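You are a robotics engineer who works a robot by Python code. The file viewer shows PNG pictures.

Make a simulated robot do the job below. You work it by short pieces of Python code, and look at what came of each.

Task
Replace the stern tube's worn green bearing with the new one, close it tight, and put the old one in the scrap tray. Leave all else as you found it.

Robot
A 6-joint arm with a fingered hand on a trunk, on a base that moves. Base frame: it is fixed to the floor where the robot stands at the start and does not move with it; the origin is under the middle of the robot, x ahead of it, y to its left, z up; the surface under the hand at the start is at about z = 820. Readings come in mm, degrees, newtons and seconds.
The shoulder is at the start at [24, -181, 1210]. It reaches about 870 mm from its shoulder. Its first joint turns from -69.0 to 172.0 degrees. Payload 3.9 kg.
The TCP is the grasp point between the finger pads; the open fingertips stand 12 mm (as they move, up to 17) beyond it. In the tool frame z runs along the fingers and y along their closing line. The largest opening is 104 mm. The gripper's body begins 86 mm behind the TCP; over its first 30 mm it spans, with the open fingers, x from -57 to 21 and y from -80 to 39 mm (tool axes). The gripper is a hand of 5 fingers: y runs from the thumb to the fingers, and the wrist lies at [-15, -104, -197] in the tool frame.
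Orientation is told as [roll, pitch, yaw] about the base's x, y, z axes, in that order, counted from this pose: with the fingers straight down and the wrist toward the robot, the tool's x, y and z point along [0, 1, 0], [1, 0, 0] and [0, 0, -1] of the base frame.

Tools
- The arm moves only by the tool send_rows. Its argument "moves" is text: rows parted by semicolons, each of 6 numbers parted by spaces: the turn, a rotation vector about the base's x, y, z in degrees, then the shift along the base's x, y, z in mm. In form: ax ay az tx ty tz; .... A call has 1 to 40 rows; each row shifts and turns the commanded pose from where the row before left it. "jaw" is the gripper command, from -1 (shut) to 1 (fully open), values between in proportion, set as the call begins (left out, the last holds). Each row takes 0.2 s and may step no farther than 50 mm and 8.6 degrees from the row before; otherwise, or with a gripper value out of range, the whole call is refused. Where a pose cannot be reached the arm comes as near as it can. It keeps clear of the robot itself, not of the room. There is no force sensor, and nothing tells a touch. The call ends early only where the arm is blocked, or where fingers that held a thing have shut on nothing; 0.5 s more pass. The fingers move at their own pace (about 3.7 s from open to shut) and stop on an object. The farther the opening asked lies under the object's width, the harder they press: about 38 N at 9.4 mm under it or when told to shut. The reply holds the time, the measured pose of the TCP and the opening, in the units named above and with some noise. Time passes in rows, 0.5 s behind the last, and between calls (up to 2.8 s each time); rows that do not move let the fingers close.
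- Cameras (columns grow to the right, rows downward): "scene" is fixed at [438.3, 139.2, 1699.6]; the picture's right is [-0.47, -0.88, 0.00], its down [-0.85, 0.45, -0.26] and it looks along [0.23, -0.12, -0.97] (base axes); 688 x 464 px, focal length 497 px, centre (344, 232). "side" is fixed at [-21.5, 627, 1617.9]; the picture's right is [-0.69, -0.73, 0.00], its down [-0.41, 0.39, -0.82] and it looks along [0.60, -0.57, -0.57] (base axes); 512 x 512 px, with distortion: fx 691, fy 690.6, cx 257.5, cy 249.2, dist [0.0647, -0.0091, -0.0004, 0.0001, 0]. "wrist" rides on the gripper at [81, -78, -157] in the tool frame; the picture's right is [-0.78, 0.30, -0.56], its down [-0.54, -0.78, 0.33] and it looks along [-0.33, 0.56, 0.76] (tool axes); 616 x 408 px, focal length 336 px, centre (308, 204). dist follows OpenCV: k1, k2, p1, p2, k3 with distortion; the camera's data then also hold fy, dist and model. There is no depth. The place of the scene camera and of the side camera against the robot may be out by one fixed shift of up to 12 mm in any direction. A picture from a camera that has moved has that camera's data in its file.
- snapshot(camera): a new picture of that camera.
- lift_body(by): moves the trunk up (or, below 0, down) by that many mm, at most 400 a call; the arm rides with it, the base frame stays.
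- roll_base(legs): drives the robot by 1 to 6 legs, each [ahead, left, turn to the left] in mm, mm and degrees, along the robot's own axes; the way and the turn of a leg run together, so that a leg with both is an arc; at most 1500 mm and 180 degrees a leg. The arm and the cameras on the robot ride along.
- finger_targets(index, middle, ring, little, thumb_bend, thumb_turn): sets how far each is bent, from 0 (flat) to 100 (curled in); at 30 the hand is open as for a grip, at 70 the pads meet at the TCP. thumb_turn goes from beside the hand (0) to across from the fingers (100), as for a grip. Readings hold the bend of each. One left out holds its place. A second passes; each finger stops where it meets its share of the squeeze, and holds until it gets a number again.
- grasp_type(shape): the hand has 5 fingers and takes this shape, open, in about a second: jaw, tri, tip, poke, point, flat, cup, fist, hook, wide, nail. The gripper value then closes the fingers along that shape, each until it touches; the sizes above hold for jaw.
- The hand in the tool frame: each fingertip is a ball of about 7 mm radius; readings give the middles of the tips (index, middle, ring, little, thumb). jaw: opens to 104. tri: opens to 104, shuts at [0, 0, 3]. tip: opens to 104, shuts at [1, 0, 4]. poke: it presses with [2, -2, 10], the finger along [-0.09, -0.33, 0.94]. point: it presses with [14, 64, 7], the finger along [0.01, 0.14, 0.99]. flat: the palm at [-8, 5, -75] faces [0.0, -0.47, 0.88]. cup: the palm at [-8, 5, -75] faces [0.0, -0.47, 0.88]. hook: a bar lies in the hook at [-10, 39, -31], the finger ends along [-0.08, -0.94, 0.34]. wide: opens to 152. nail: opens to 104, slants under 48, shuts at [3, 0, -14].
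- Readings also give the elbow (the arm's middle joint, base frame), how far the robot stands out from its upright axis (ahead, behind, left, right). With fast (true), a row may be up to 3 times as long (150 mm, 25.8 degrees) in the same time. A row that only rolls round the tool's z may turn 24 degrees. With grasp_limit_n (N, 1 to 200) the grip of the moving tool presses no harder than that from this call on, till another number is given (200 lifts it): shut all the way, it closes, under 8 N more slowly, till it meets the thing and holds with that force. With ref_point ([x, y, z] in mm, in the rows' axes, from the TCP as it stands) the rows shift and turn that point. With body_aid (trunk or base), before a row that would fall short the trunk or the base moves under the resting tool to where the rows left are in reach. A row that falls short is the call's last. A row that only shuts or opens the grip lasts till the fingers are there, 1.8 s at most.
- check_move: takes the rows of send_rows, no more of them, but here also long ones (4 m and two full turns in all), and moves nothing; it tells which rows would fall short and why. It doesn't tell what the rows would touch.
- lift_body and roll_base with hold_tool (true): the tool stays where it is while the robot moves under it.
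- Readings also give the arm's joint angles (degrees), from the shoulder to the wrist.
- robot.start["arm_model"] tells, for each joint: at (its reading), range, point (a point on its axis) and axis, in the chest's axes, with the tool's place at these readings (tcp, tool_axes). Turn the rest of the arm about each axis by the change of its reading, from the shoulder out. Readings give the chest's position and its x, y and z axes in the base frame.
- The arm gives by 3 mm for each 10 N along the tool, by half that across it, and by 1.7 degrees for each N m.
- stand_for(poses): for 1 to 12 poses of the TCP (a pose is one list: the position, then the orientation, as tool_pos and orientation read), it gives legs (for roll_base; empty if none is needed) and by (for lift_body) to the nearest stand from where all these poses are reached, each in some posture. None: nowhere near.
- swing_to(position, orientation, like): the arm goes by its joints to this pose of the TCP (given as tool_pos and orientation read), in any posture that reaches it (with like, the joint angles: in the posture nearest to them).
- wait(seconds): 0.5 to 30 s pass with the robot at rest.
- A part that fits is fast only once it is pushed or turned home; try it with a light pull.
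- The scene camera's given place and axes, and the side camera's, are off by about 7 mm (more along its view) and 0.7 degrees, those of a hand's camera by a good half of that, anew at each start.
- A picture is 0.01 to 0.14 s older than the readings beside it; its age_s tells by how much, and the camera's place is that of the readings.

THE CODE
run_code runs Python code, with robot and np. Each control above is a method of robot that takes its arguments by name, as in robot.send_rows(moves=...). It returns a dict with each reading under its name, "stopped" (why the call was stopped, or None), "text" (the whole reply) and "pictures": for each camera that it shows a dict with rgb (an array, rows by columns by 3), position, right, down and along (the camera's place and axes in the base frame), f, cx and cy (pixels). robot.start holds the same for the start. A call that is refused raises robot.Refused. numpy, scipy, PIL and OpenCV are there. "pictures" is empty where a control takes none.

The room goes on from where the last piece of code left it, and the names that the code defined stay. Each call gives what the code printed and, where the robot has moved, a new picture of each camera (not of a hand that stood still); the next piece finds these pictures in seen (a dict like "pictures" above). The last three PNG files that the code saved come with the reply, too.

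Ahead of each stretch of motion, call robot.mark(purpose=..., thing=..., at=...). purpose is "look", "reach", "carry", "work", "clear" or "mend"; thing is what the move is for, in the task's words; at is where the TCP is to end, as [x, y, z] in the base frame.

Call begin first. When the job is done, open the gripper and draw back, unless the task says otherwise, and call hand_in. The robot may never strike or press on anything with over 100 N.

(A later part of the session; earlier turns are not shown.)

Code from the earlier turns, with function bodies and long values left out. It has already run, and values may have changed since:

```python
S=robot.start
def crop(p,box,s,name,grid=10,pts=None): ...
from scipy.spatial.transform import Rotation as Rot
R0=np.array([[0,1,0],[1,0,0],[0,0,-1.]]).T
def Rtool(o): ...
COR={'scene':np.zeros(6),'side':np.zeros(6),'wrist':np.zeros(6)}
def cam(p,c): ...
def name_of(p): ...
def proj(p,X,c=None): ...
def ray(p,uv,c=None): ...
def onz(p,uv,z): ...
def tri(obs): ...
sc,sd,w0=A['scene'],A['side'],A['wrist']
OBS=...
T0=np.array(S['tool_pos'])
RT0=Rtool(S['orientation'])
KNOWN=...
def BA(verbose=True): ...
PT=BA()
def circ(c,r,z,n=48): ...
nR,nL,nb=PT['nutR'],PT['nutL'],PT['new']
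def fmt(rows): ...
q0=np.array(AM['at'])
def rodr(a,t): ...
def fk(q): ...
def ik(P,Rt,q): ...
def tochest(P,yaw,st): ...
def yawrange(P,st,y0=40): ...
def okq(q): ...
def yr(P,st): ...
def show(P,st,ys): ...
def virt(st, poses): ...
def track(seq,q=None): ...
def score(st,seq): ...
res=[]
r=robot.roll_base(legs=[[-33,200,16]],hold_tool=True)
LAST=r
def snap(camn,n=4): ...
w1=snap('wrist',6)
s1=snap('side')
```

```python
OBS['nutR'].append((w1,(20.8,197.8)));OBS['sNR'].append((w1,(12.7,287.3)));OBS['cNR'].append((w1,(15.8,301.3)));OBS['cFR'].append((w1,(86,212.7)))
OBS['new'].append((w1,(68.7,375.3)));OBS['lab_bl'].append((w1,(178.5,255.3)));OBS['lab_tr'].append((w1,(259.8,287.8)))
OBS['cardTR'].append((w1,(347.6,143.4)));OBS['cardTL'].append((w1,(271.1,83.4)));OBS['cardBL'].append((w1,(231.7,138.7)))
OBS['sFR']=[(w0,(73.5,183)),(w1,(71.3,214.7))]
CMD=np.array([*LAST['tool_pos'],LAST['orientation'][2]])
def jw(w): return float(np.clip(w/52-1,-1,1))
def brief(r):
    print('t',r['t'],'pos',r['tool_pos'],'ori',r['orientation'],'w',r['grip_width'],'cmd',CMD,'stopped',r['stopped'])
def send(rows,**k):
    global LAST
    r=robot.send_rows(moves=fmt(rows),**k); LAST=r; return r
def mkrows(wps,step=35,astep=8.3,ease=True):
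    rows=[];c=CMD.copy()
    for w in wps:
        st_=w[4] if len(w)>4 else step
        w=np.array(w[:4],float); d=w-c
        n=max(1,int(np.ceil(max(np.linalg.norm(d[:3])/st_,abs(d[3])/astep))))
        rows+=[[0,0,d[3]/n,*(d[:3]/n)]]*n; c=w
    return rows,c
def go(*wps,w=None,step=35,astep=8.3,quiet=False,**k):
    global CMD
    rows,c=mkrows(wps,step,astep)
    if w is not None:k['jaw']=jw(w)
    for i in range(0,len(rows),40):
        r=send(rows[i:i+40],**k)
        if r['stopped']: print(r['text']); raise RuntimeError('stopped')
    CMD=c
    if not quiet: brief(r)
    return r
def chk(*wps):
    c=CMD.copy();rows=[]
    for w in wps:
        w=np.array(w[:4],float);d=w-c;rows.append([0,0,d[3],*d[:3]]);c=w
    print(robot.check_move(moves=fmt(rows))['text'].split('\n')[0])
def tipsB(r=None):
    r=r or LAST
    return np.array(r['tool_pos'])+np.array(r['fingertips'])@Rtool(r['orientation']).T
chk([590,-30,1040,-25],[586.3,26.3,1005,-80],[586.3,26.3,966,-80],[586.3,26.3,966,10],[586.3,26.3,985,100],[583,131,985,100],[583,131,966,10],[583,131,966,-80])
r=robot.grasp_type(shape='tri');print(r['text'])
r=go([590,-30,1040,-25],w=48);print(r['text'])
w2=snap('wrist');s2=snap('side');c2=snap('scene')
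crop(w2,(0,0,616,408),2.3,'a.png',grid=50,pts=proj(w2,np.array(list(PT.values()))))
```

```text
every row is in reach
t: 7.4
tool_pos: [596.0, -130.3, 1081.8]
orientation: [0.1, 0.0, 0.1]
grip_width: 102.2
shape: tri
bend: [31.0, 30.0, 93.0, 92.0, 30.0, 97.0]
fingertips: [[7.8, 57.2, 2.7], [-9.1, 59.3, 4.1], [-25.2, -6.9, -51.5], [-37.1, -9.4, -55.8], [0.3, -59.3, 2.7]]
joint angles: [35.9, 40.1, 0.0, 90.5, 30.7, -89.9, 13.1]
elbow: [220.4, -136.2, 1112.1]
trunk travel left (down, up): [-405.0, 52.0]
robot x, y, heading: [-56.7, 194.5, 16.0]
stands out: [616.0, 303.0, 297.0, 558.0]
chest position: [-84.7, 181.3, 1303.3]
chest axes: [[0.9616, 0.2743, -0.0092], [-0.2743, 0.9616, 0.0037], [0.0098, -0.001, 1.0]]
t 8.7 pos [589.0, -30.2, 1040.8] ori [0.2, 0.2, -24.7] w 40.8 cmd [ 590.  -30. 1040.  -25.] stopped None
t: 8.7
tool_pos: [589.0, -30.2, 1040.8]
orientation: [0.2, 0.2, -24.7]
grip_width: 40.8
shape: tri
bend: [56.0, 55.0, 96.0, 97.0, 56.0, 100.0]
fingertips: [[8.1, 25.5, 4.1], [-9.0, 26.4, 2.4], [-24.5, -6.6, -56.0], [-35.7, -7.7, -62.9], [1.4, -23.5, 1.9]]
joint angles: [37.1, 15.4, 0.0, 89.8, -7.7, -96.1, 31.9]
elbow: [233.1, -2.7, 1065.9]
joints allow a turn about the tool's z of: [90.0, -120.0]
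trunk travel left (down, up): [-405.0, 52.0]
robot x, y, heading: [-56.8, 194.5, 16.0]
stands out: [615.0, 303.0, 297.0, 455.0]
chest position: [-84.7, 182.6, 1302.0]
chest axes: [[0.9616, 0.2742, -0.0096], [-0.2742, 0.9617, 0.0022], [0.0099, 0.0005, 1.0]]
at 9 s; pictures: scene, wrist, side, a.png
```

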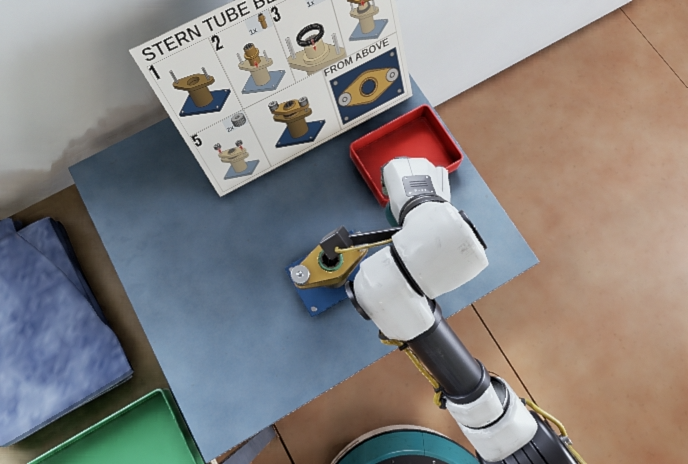

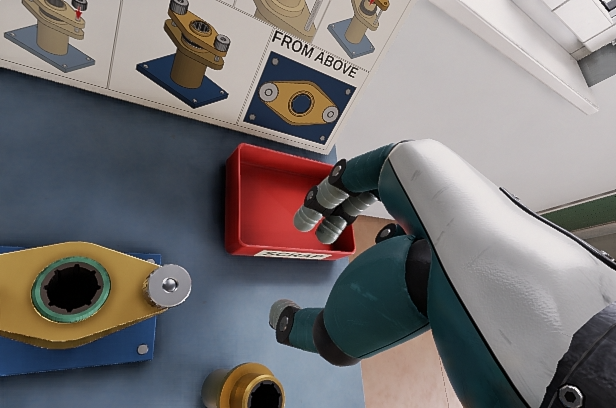

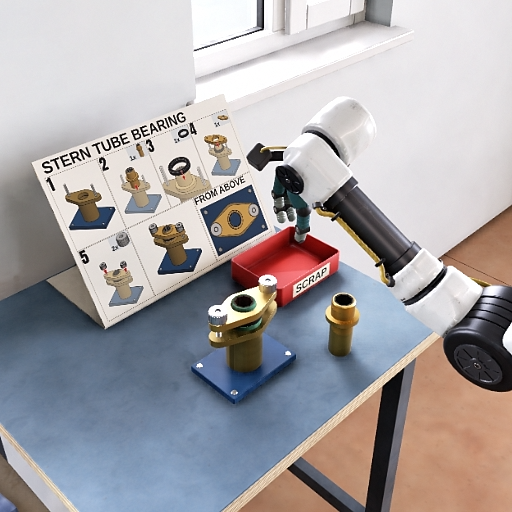

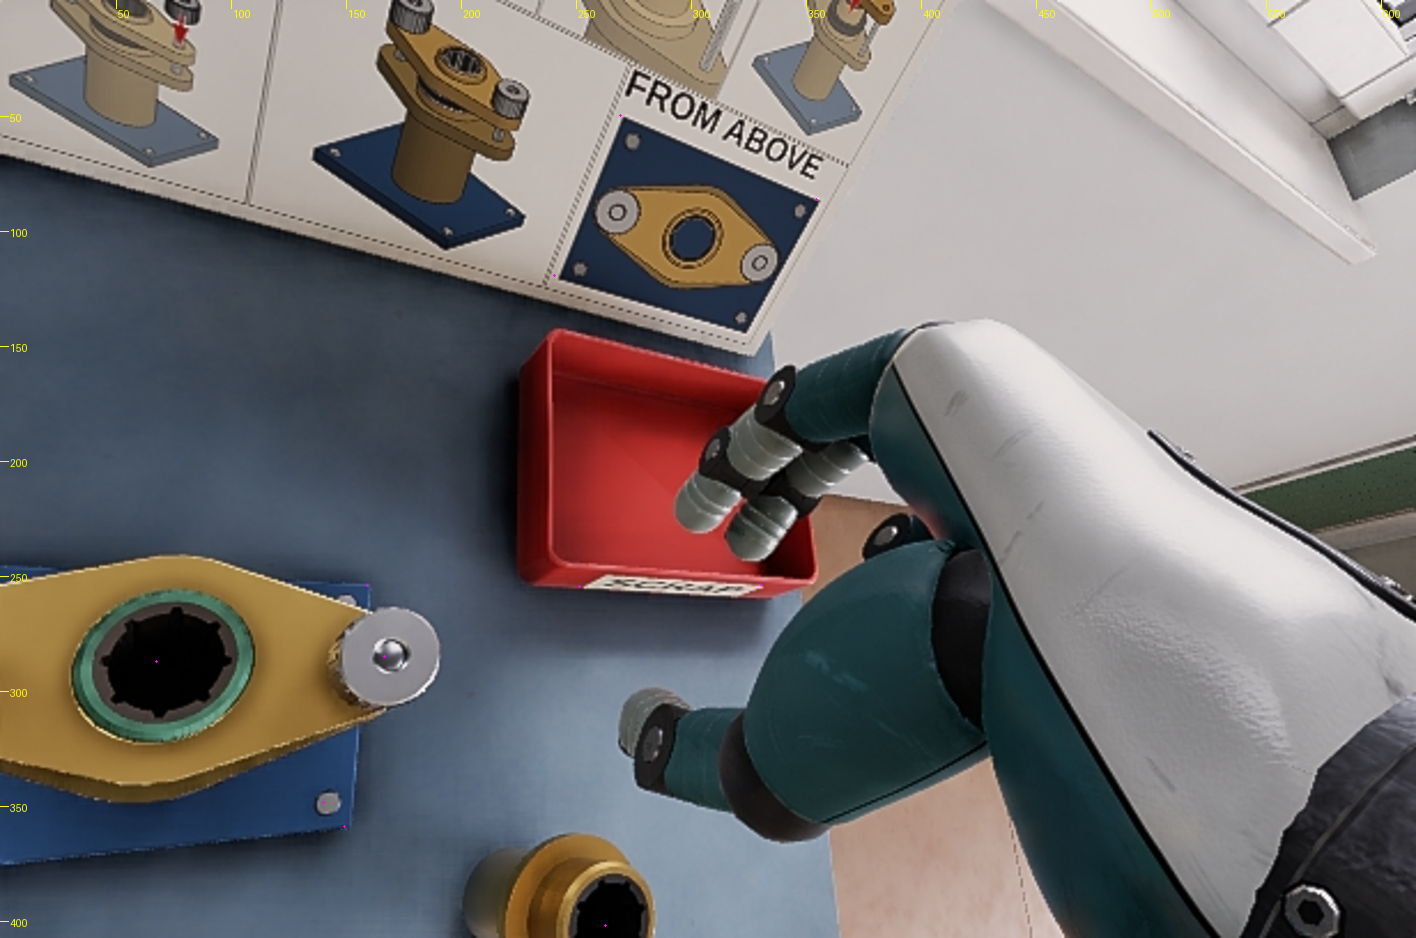

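```python
tp2=tipsB()
r=go([586.5,24.8,1000,-80]);print(r['text'])
w3=snap('wrist');s3=snap('side');c3=snap('scene');tp3=tipsB()
crop(w2,(20,230,200,380),7,'a.png',pts=proj(w2,np.array(list(PT.values()))))
crop(w3,(100,180,380,408),5,'b.png',pts=proj(w3,np.vstack([list(PT.values()),tp3])))
crop(w2,(220,40,370,408),4,'c.png',pts=proj(w2,np.vstack([list(PT.values()),tp2])))
```

```text
t 11.6 pos [585.2, 26.2, 1001.8] ori [0.1, -0.1, -80.0] w 47.5 cmd [ 586.5   24.8 1000.   -80. ] stopped None
t: 11.6
tool_pos: [585.2, 26.2, 1001.8]
orientation: [0.1, -0.1, -80.0]
grip_width: 47.5
shape: tri
bend: [52.0, 51.0, 95.0, 96.0, 52.0, 100.0]
fingertips: [[9.4, 31.4, 4.4], [-8.6, 31.0, 4.5], [-24.7, -6.5, -54.6], [-37.3, -8.4, -61.9], [-0.2, -32.0, 2.8]]
joint angles: [49.3, 0.1, 0.0, 57.5, -38.7, -106.4, 84.7]
elbow: [257.2, 93.1, 1108.9]
joints allow a turn about the tool's z of: [40.0, -180.0]
trunk travel left (down, up): [-405.0, 52.0]
robot x, y, heading: [-56.8, 194.5, 16.0]
stands out: [621.0, 303.0, 297.0, 403.0]
chest position: [-84.5, 182.8, 1302.0]
chest axes: [[0.9616, 0.2743, -0.0098], [-0.2743, 0.9616, 0.0021], [0.01, 0.0007, 0.9999]]
at 12 s; pictures: scene, wrist, side, a.png, b.png, c.png
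```

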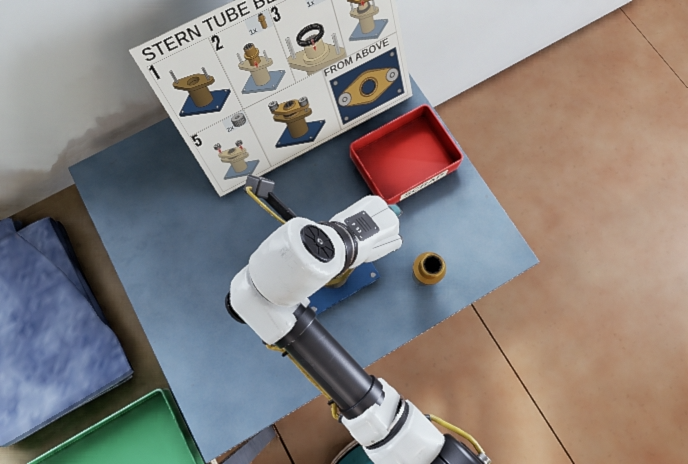

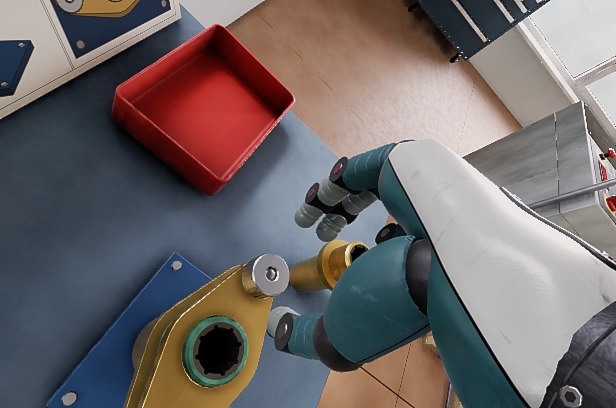

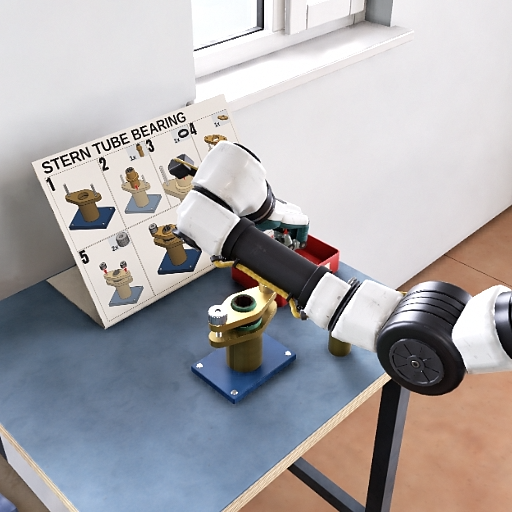

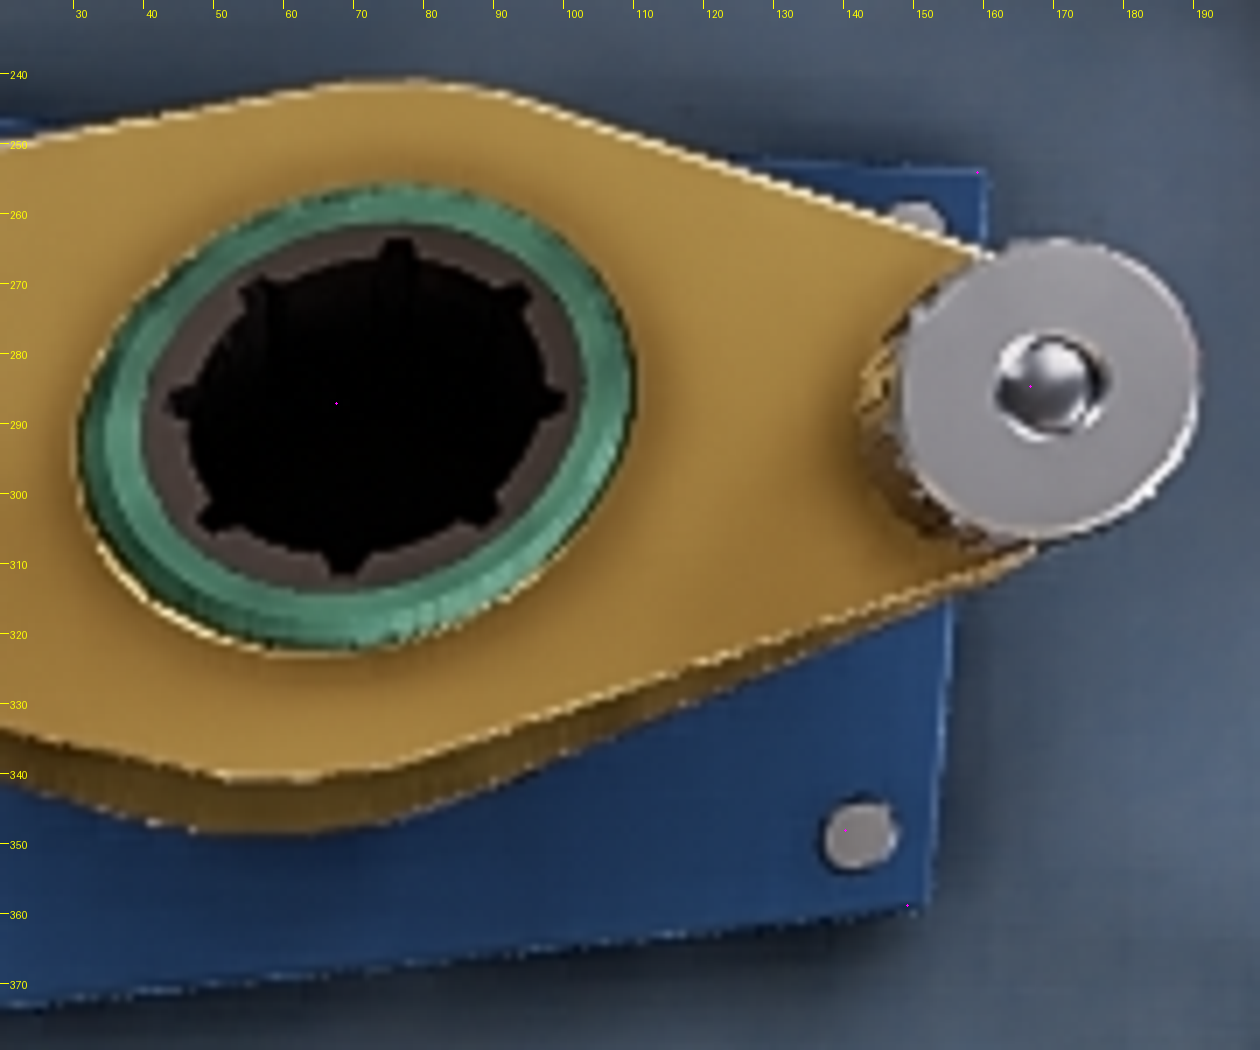

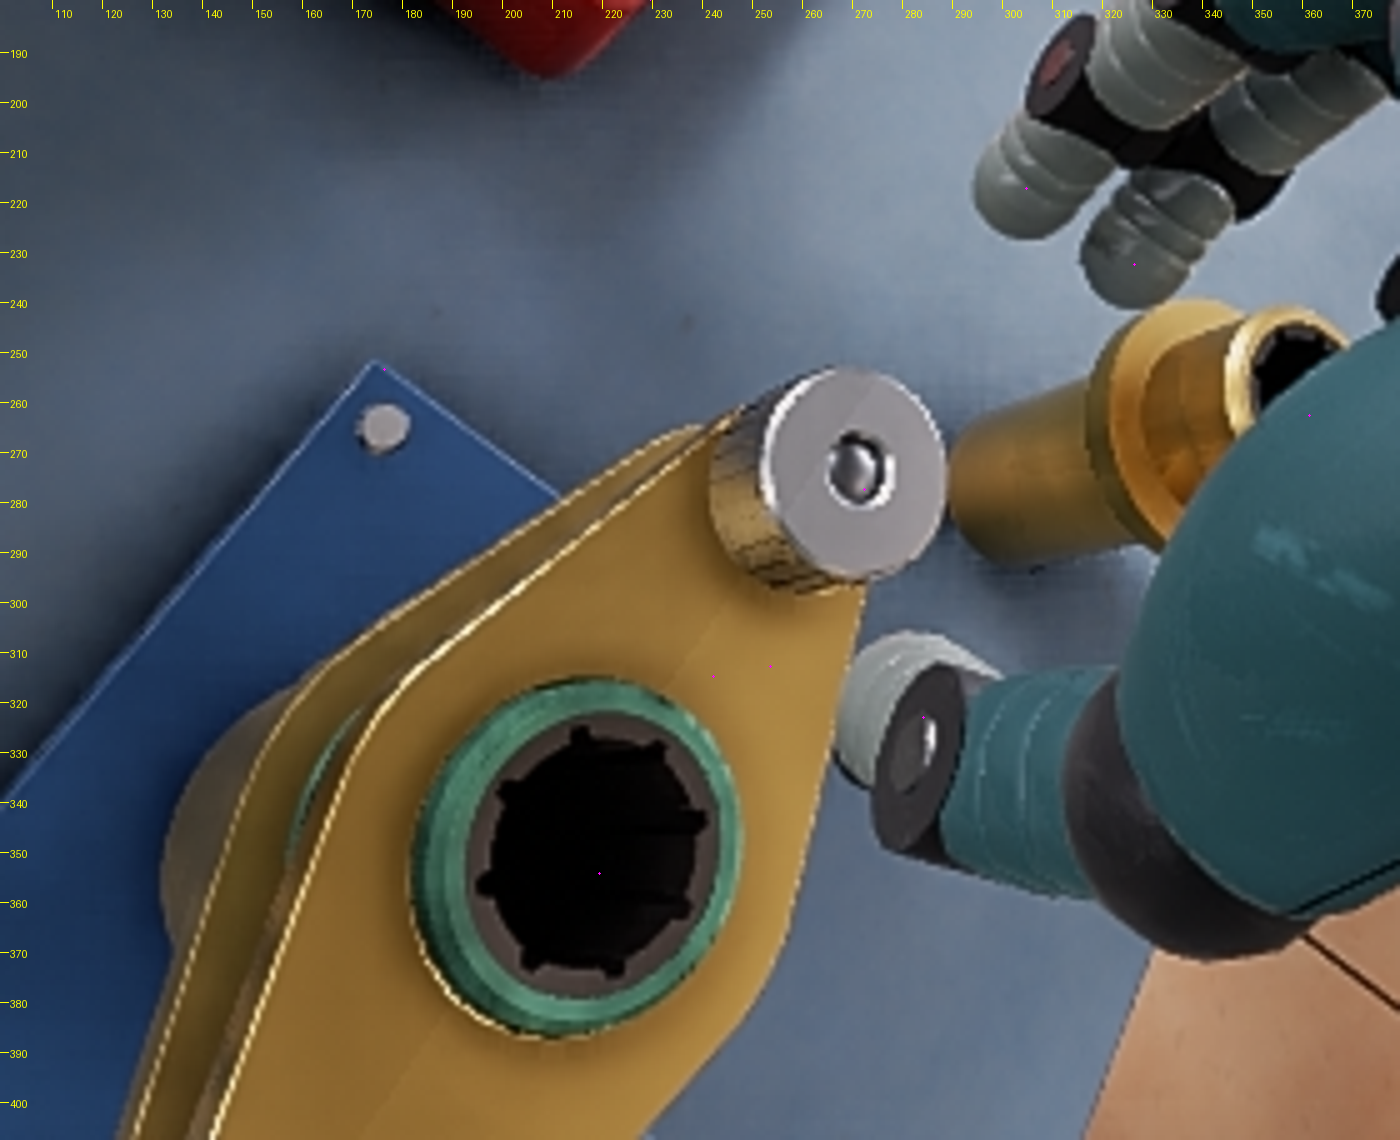

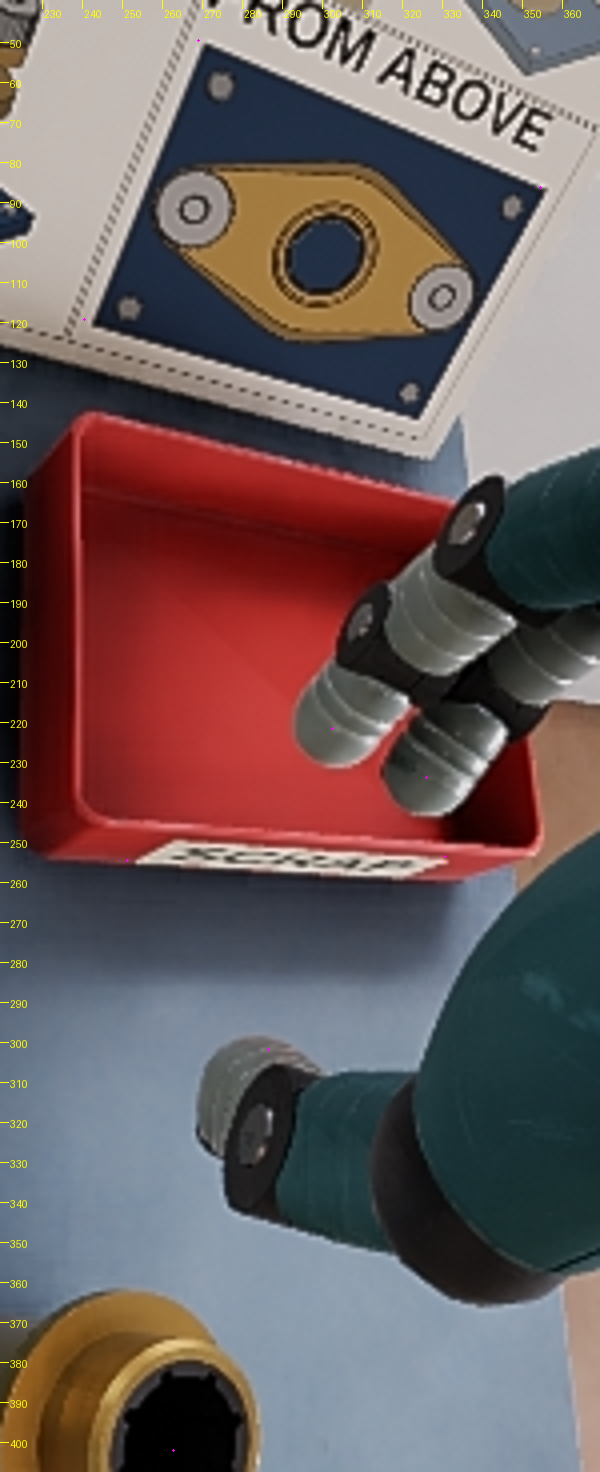

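```python
def px(box,s,X,Y): return (box[0]+X/s-.5,box[1]+Y/s-.5)
b=(20,230)
for k,XY in dict(nutR=(1051,386),old=(368,403),sNR=(861,836),cNR=(927,908),cFR=(986,169)).items(): OBS[k].append((w2,px(b,7,*XY)))
b=(220,40)
for k,XY in dict(cardTL=(202,42),cardTR=(547,190),cardBL=(92,324),lab_bl=(134,863),lab_tr=(449,860)).items(): OBS[k].append((w2,px(b,4,*XY)))
b=(100,180)
for k,XY in dict(nutR=(858,471),old=(595,851),sFR=(385,426),cFR=(375,360)).items(): OBS[k].append((w3,px(b,5,*XY)))
OBS['sFL']=[(sd,(199.1,364.6)),(w3,(69,398.3)),(sc,(290.8,268.8))]
KNOWN+=[(tp3[0],w3,px(b,5,1026,187),1.),(tp3[1],w3,px(b,5,1133,257),1.)]
PT=BA()
crop(w3,(30,180,380,408),4,'b.png',pts=proj(w3,np.vstack([list(PT.values()),tp3,circ(PT['nutR'],14,PT['nutR'][2]),circ(PT['nutR'],14,PT['nutR'][2]-16)])))
```

```text
{'scene': array([ 4.86, -4.28,  4.07, -0.35,  0.22,  0.48]), 'side': array([ 2.35,  2.7 , 16.53, -0.03, -0.  , -0.2 ]), 'wrist': array([ 0.58,  0.33,  2.71, -0.23, -0.1 , -0.21])} 20.27247483299033
nutR [586.94  23.98 964.15] [0.69 0.71 1.21] [[-0.1, -0.2], [0.0, 0.0], [0.4, -0.2], [0.0, 1.3], [-1.5, -0.7], [1.2, 0.5]]
nutL [584.04 127.63 964.2 ] [1.28 1.23 1.98] [[-0.1, -0.0], [0.1, 0.0]]
old [585.92  75.46 950.16] [0.78 0.8  1.53] [[0.3, -0.1], [0.1, 0.3], [-1.2, -0.8], [0.6, -0.4]]
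sNR [547.86  14.22 833.7 ] [0.97 0.92 1.81] [[0.0, -0.4], [0.1, -0.1], [-0.9, 0.6], [0.8, 0.2], [-0.9, -0.8]]
sNL [544.34 133.59 833.03] [1.48 1.35 2.35] [[0.0, 0.0], [-0.0, -0.0]]
cNR [538.51   5.32 832.41] [0.95 0.91 1.78] [[-0.1, -0.2], [0.1, -0.1], [-0.2, 0.6], [0.2, 0.4], [-1.3, -0.8]]
cNL [534.56 142.72 831.46] [1.53 1.41 2.38] [[0.2, 0.1], [-0.2, -0.0]]
cFL [631.44 146.82 832.05] [1.51 1.34 2.45] [[-0.2, -0.1], [0.2, 0.0]]
cFR [636.53   7.66 832.78] [0.93 0.74 2.86] [[-0.5, 0.3], [0.7, -0.5], [0.5, 0.9], [-0.9, -0.3], [1.1, -0.0]]
new [505.31 -63.29 925.43] [0.91 0.91 1.65] [[0.1, 0.1], [-0.1, -0.0], [0.6, -0.5], [-0.8, 0.6]]
lab_bl [644.12 -96.65 830.19] [1.01 0.91 2.24] [[0.0, -0.0], [0.1, -0.1], [-0.3, -0.1], [0.2, 0.8], [-0.7, -0.6]]
lab_tr [ 646.85 -194.44  859.86] [1.27 1.5  2.45] [[0.5, 0.1], [-0.3, -0.0], [0.1, -0.1], [-0.5, 0.6], [-0.1, -0.8]]
cardTR [ 875.04 -210.54  923.21] [2.42 1.76 2.53] [[0.2, 0.2], [-0.1, 0.1], [0.8, -0.3], [0.3, 0.5], [-0.7, -0.5]]
cardTL [871.65 -74.81 922.68] [1.83 1.11 2.08] [[-0.3, 0.0], [0.1, -0.1], [0.1, -0.2], [-0.0, 1.0], [0.1, -0.1]]
cardBL [824.3  -75.66 838.67] [1.78 1.06 2.49] [[-0.0, 0.1], [0.2, -0.0], [0.2, -0.1], [0.3, 0.5], [-0.8, -0.9]]
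sFR [627.71  17.34 833.68] [0.76 0.8  2.45] [[0.2, -0.5], [0.2, 0.5], [0.0, 0.5]]
sFL [624.64 136.5  833.91] [1.11 1.04 1.96] [[-0.5, 0.0], [0.5, -0.1], [0.0, 0.0]]
at 12 s; pictures: b.png
```

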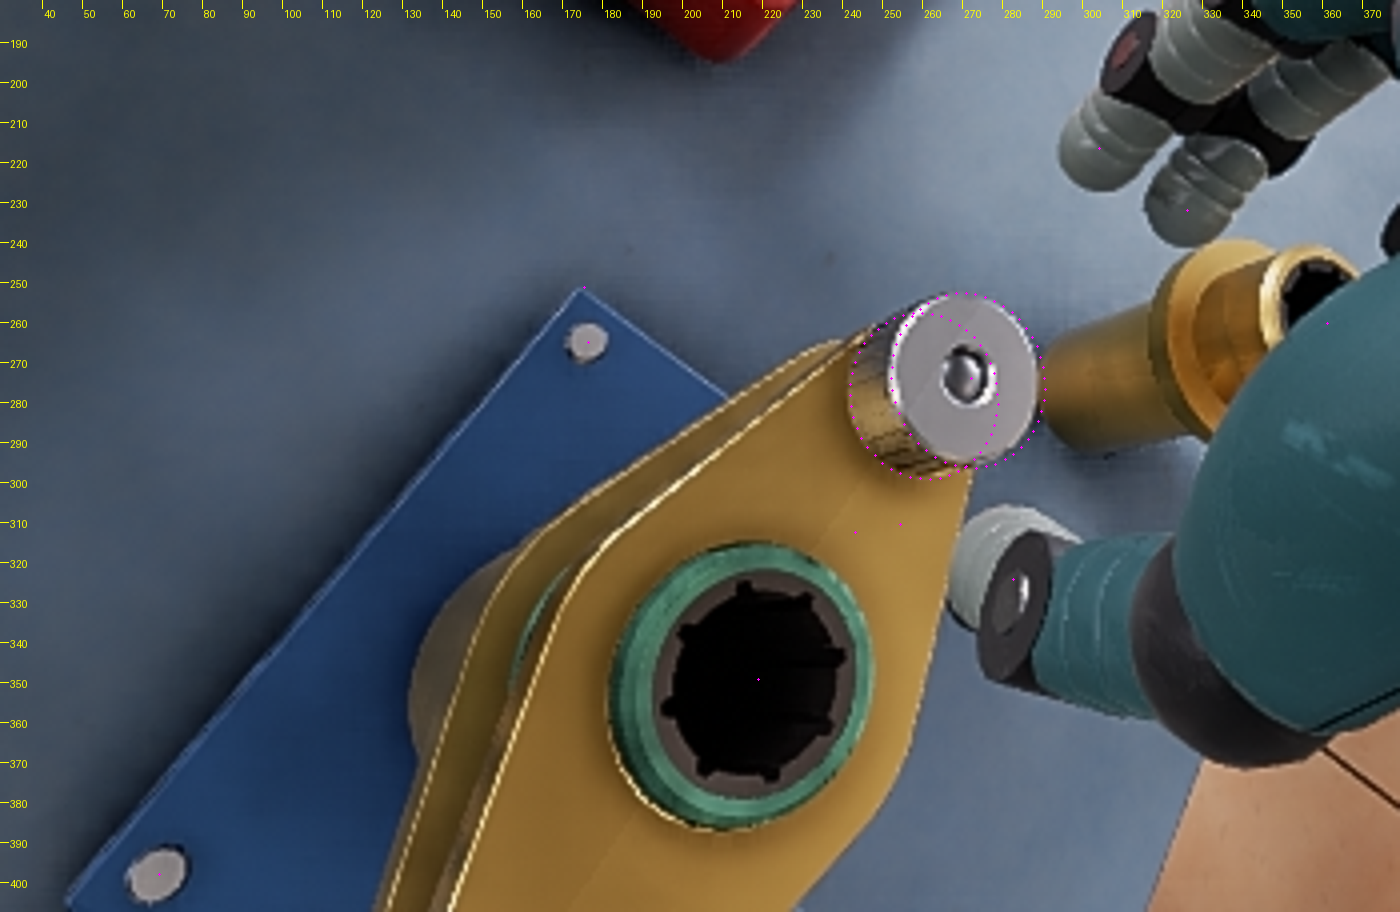

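```python
print(onz(w3,px((100,180),5,858,471),964),onz(w2,px((20,230),7,1051,386),964))
r=go([588.4,22.6,960.5,-80],step=14)
w4=snap('wrist');tp4=tipsB()
def grip(w,n=1,**k):
    r=send([[0]*6]*n,jaw=jw(w),**k); brief(r); print('  tips',r['fingertips'][0],r['fingertips'][1],r['fingertips'][4]); return r
crop(w4,(200,180,380,380),5,'a.png',pts=proj(w4,np.vstack([tp4,circ(PT['nutR'],14,964),circ(PT['nutR'],14,948)])))
```

```text
[587.76  24.14 964.  ] [586.57  22.99 964.  ]
t 12.6 pos [587.6, 24.8, 965.1] ori [0.3, 0.0, -80.1] w 47.8 cmd [588.4  22.6 960.5 -80. ] stopped None
at 13 s; pictures: scene, wrist, side, a.png
```

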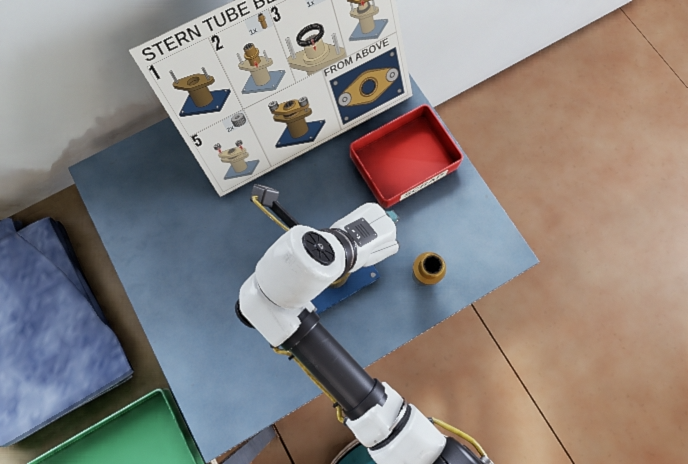

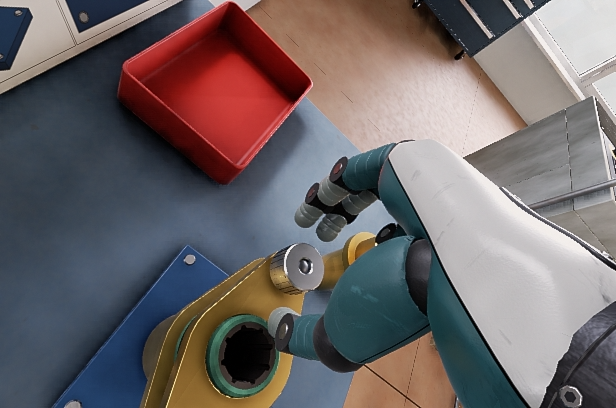

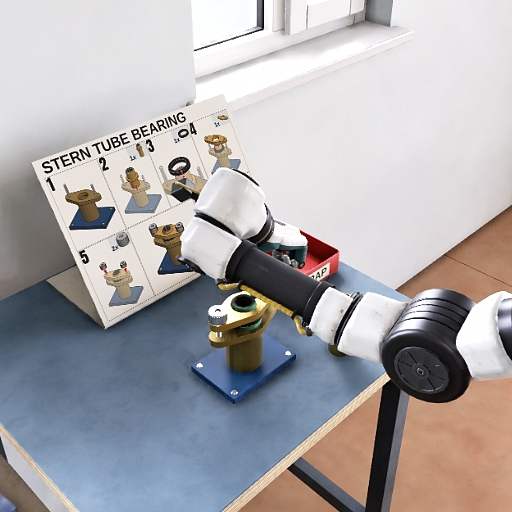

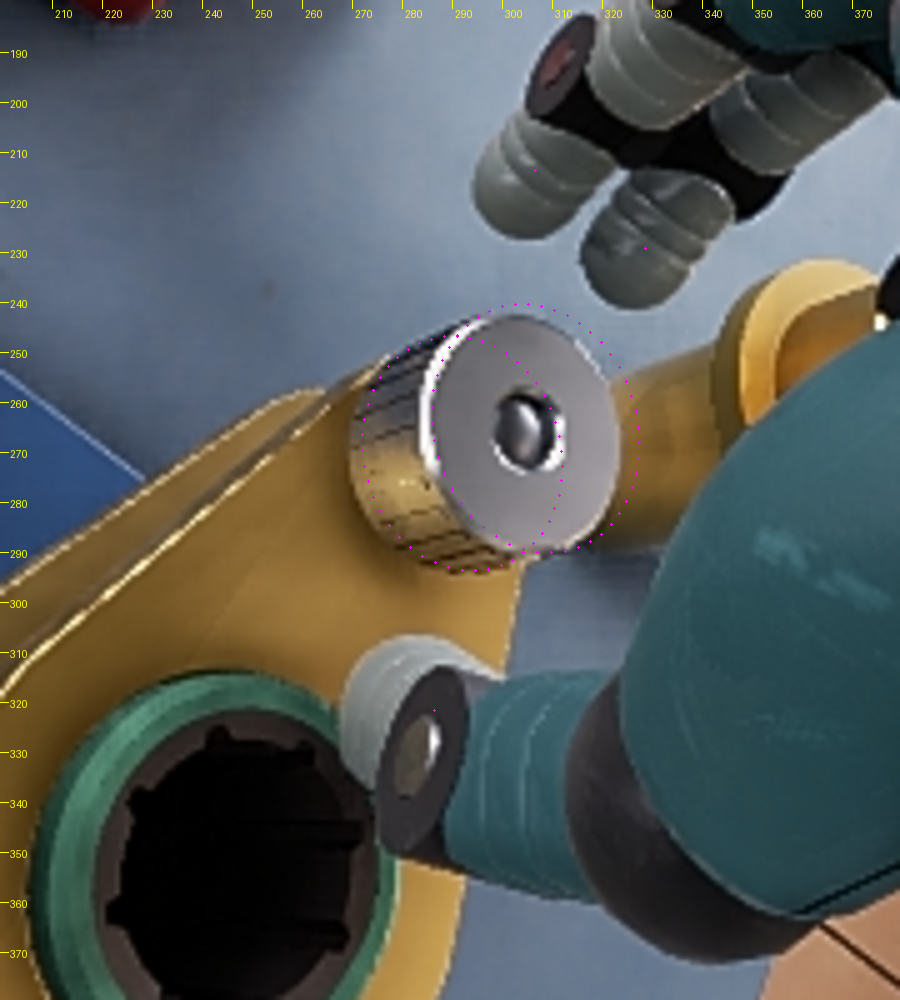

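```python
def camR(p):
    R=np.array([p['right'],p['down'],p['along']],float).T;U,_,V=np.linalg.svd(R);return U@V
for p,rr in((w0,S),):
    Rt=Rtool(rr['orientation']);print(Rt.T@(p['position']-rr['tool_pos']));print((Rt.T@camR(p)).T.round(4).tolist())
pl=LAST['pictures']['wrist'];Rt=Rtool(LAST['orientation']);print(Rt.T@(pl['position']-LAST['tool_pos']));print((Rt.T@camR(pl)).T.round(4).tolist())
CT=(RT0.T@(w0['position']-T0)+Rt.T@(pl['position']-LAST['tool_pos']))/2
CR=Rot.from_matrix([RT0.T@camR(w0),Rt.T@camR(pl)]).mean().as_matrix()
def tcp(p):
    Rt=camR(p)@CR.T; return np.array(p['position'])-Rt@CT, Rt
def pose(p):
    t,R=tcp(p); return np.concatenate([t,Rot.from_matrix(R@R0.T).as_euler('xyz',degrees=True)])
for p in(w1,w2,w3,pl,w4,seen['wrist'],snap('wrist')):print(pose(p),p.get('sd'))
```

```text
[  81.04  -77.61 -156.32]
[[-0.7764, 0.2967, -0.556], [-0.5357, -0.7755, 0.3342], [-0.332, 0.5573, 0.761]]
Traceback (most recent call last):
  File "code17", line 6, in <module>
    pl=LAST['pictures']['wrist'];Rt=Rtool(LAST['orientation']);print(Rt.T@(pl['position']-LAST['tool_pos']));print((Rt.T@camR(pl)).T.round(4).tolist())
       ~~~~~~~~~~~~~~~~^^^^^^^^^
KeyError: 'wrist'
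at 13 s; pictures: none, as the robot has not moved
```

```python
CT=RT0.T@(w0['position']-T0); CR=RT0.T@camR(w0)
def tcp(p):
    Rt=camR(p)@CR.T; return np.array(p['position'])-Rt@CT, Rt
def pose(p):
    t,R=tcp(p); return np.concatenate([t,Rot.from_matrix(R@R0.T).as_euler('xyz',degrees=True)])
for p in(S['pictures']['wrist'],w0,w1,w2,w3,w4,seen['wrist'],snap('wrist')):print(pose(p),p.get('sd'))
print(robot.snapshot(camera='wrist')['taken'])
```

```text
[ 595.  -129.1  992.3    0.1    0.1   -0.1] None
[ 595.  -129.1  992.3    0.1    0.1   -0.1] None
[ 596.12 -130.27 1081.28    0.27    0.16    0.18] [0. 0. 0.]
[ 588.14  -31.05 1040.99    0.07    0.29  -24.85] [0. 0. 0.]
[ 586.44   25.66 1003.38   -0.01    0.01  -80.12] [0. 0. 0.]
[588.5   26.   965.17   0.21   0.15 -80.17] [0. 0. 0.]
[588.5   26.   965.17   0.21   0.15 -80.17] None
[588.5   26.   965.17   0.21   0.15 -80.17] [0. 0. 0.]
at 13 s; pictures: none, as the robot has not moved
```

```python
print(LAST['text'])
r=robot.wait(seconds=0.5);print(r['text']);LAST=r
w5=snap('wrist');print(pose(w5))
crop(w5,(200,180,380,380),5,'a.png',pts=proj(w5,np.vstack([tipsB(),circ(PT['nutR'],14,964),circ(PT['nutR'],14,948)])))
```

```text
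t: 12.6
tool_pos: [587.6, 24.8, 965.1]
orientation: [0.3, 0.0, -80.1]
grip_width: 47.8
shape: tri
bend: [52.0, 51.0, 95.0, 96.0, 52.0, 100.0]
fingertips: [[9.4, 31.4, 4.4], [-8.6, 31.0, 4.5], [-24.7, -6.5, -54.6], [-37.3, -8.4, -61.9], [-1.1, -32.0, 3.3]]
joint angles: [47.5, 0.2, 0.0, 53.7, -37.7, -101.8, 88.3]
elbow: [254.2, 93.0, 1100.1]
joints allow a turn about the tool's z of: [30.0, -180.0]
trunk travel left (down, up): [-405.0, 52.0]
robot x, y, heading: [-56.7, 194.5, 16.0]
stands out: [617.0, 303.0, 297.0, 405.0]
chest position: [-85.1, 182.9, 1302.1]
chest axes: [[0.9616, 0.2743, -0.0093], [-0.2743, 0.9616, 0.0019], [0.0095, 0.0007, 1.0]]
t: 13.1
tool_pos: [587.8, 24.7, 965.5]
orientation: [0.4, 0.2, -79.9]
grip_width: 47.7
shape: tri
bend: [52.0, 51.0, 95.0, 96.0, 53.0, 100.0]
fingertips: [[9.4, 31.4, 4.4], [-8.6, 31.0, 4.5], [-24.7, -6.5, -54.6], [-37.3, -8.4, -61.9], [-1.1, -32.0, 3.3]]
joint angles: [47.6, 0.3, 0.0, 53.7, -37.4, -101.8, 88.3]
elbow: [254.2, 93.0, 1100.1]
trunk travel left (down, up): [-405.0, 52.0]
robot x, y, heading: [-56.8, 194.5, 16.0]
stands out: [617.0, 303.0, 297.0, 405.0]
chest position: [-84.7, 183.0, 1302.6]
chest axes: [[0.9616, 0.2743, -0.009], [-0.2743, 0.9616, 0.0018], [0.0092, 0.0007, 1.0]]
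[587.87  25.79 964.56   0.22   0.3  -80.16]
at 13 s; pictures: scene, wrist, side, a.png
```

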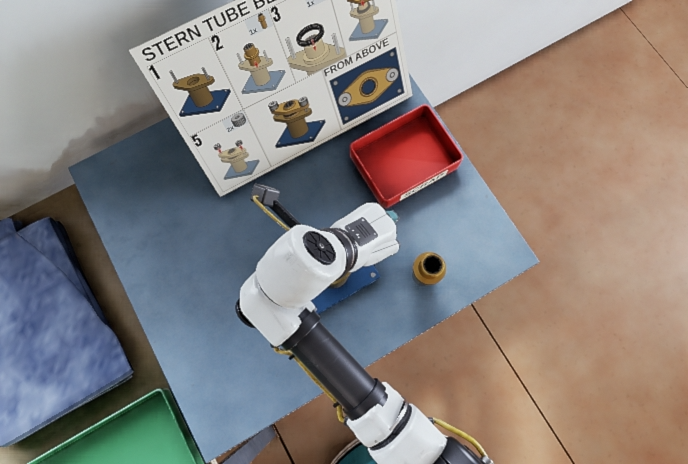

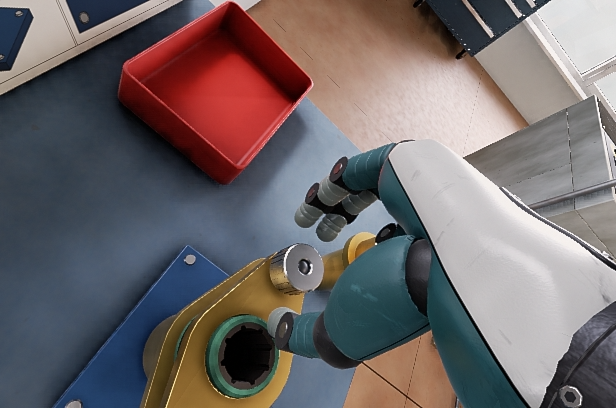

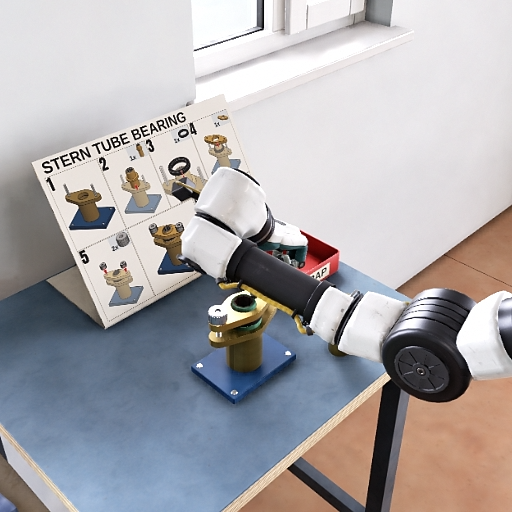

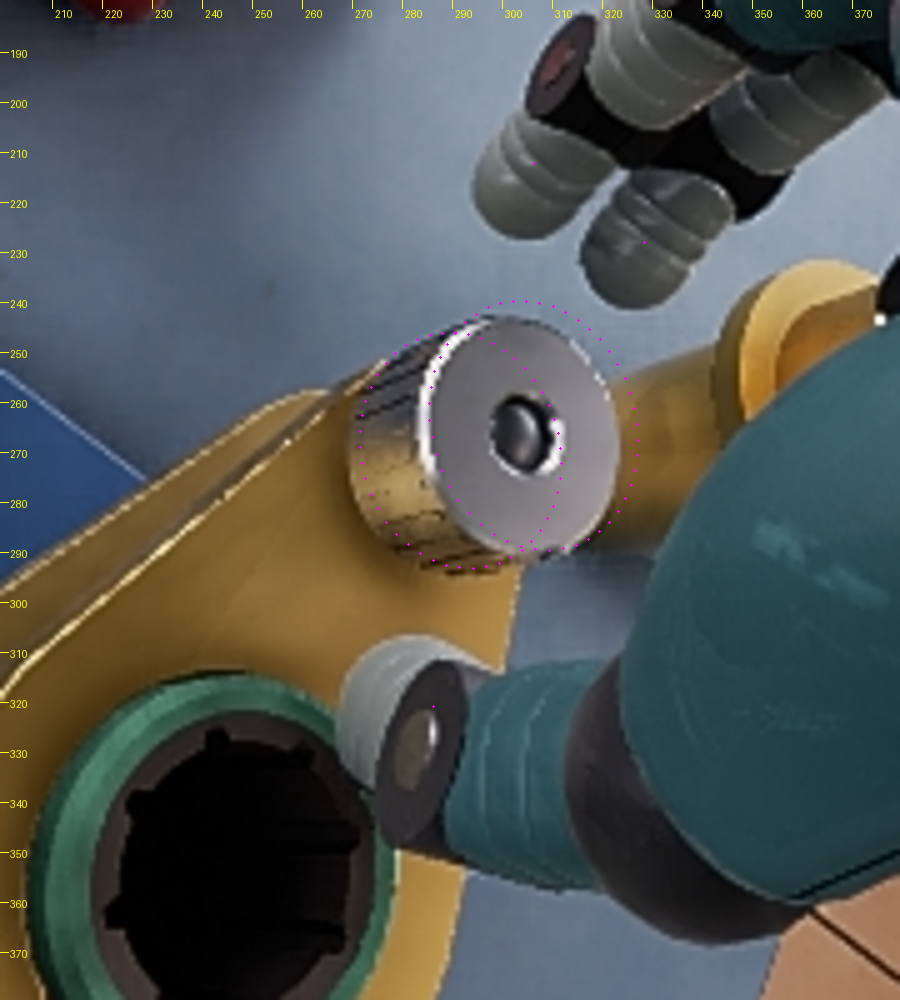

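```python
def ball(c,r=7,p=None):
    t,R=cam(p,COR[name_of(p)]); a=np.linspace(0,2*np.pi,24,endpoint=False)
    d=(c-t)/np.linalg.norm(c-t);u=np.cross(d,[0,0,1.]);u/=np.linalg.norm(u);v=np.cross(d,u)
    return c+r*(np.outer(np.cos(a),u)+np.outer(np.sin(a),v))
R2=Rtool([0.2,0.2,-24.7]);T2=np.array([589,-30.2,1040.8])
tt=[T2+R2@np.array(t) for t in([9,28,4.3],[-8.8,29,3.5],[0.5,-29,2.5])]
crop(s2,(260,185,325,255),14,'a.png',pts=proj(s2,np.vstack([ball(t,7,s2) for t in tt]+[[T2+R2@np.array([0,y,17]) for y in range(-40,41,4)]])))
T1=np.array([596.5,-130.7,1081.3]);R1=Rtool([.1,.1,.1])
crop(s1,(295,135,385,210),12,'b.png',pts=proj(s1,np.vstack([ball(T1+R1@np.array(S['fingertips'][i]),7,s1) for i in(0,1,4)])))
```

```text
at 13 s; pictures: a.png, b.png
```

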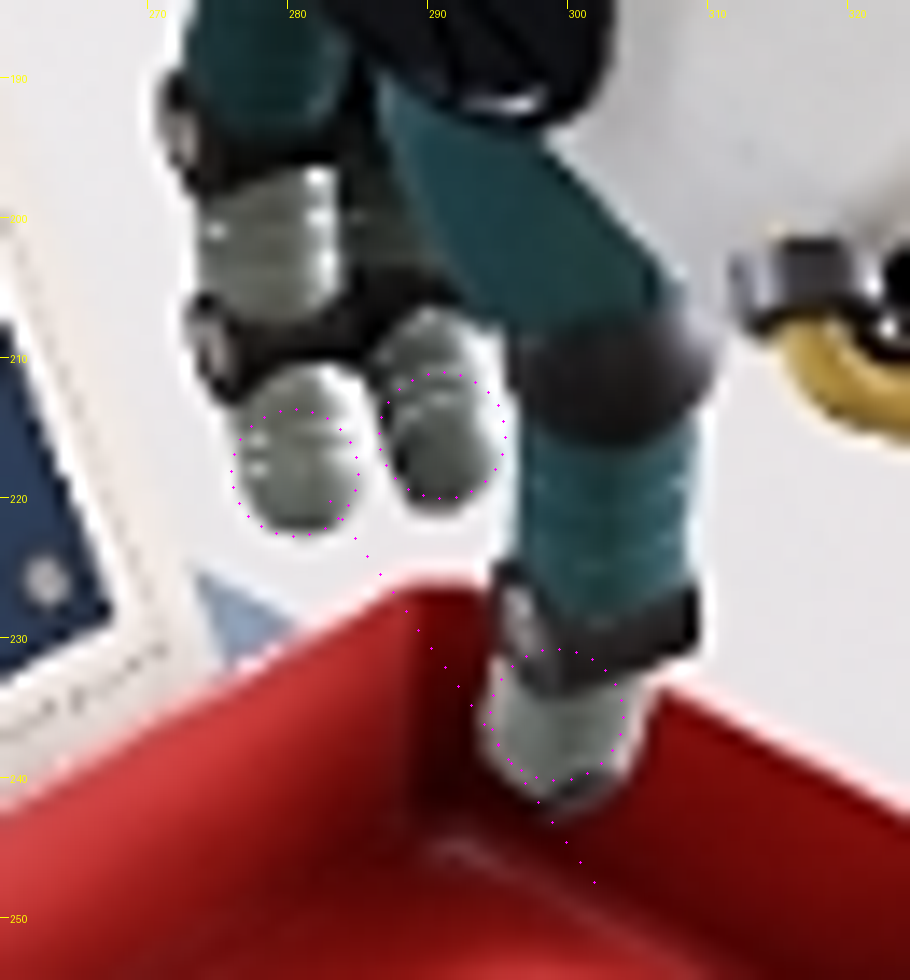

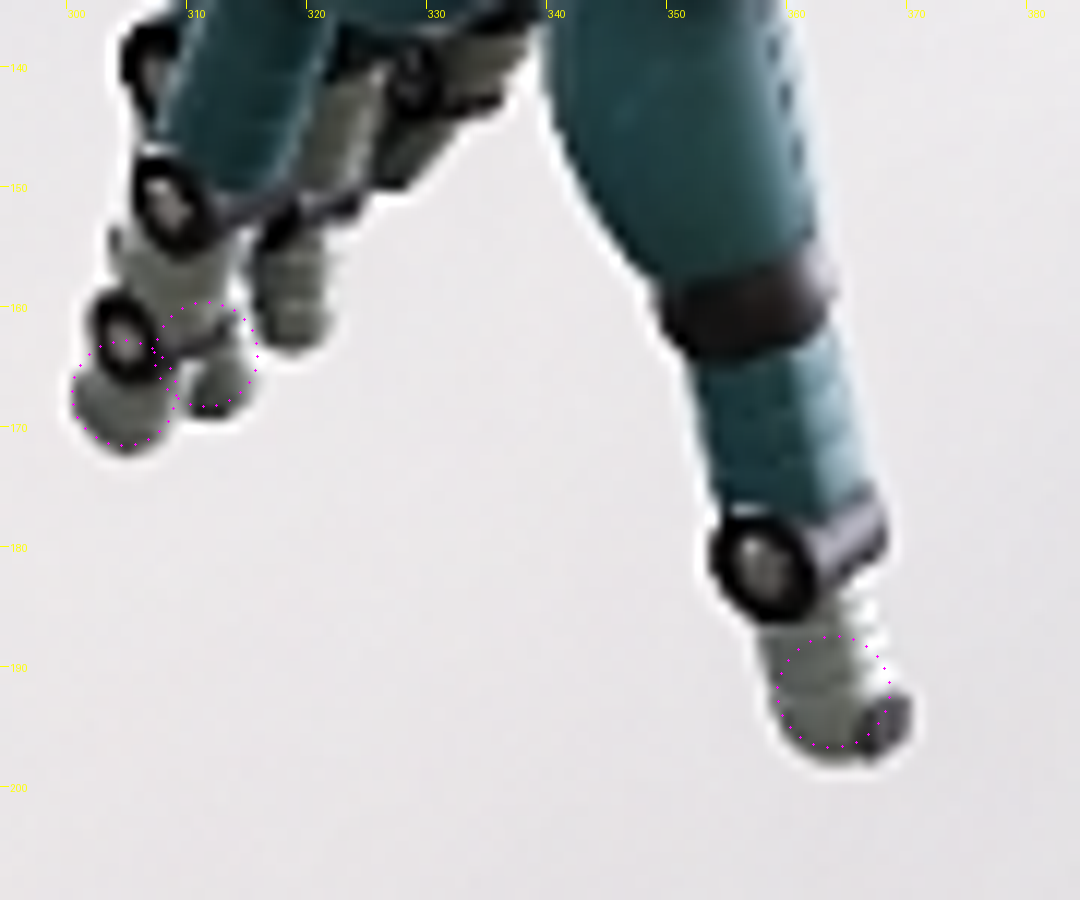

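```python
r=go([588.4,22.3,961.3,-80],w=0);
r=grip(0)
print(r['bend'])
w6=snap('wrist');print(pose(w6))
crop(w6,(200,180,380,380),5,'a.png',pts=proj(w6,np.vstack([tipsB(),circ(PT['nutR'],14,964),circ(PT['nutR'],14,948)])))
```

```text
t 15.1 pos [588.1, 23.7, 962.7] ori [0.2, 0.0, -80.0] w 16.8 cmd [588.4  22.3 961.3 -80. ] stopped None
t 15.8 pos [588.5, 24.3, 963.0] ori [0.2, -0.1, -80.0] w 14.4 cmd [588.4  22.3 961.3 -80. ] stopped None
  tips [8.0, 13.9, 3.9] [-9.6, 15.4, 3.8] [-1.0, -17.6, 2.3]
[65.0, 64.0, 100.0, 100.0, 62.0, 100.0]
[590.1   25.78 962.71   0.06  -0.01 -80.08]
at 16 s; pictures: scene, wrist, side, a.png
```

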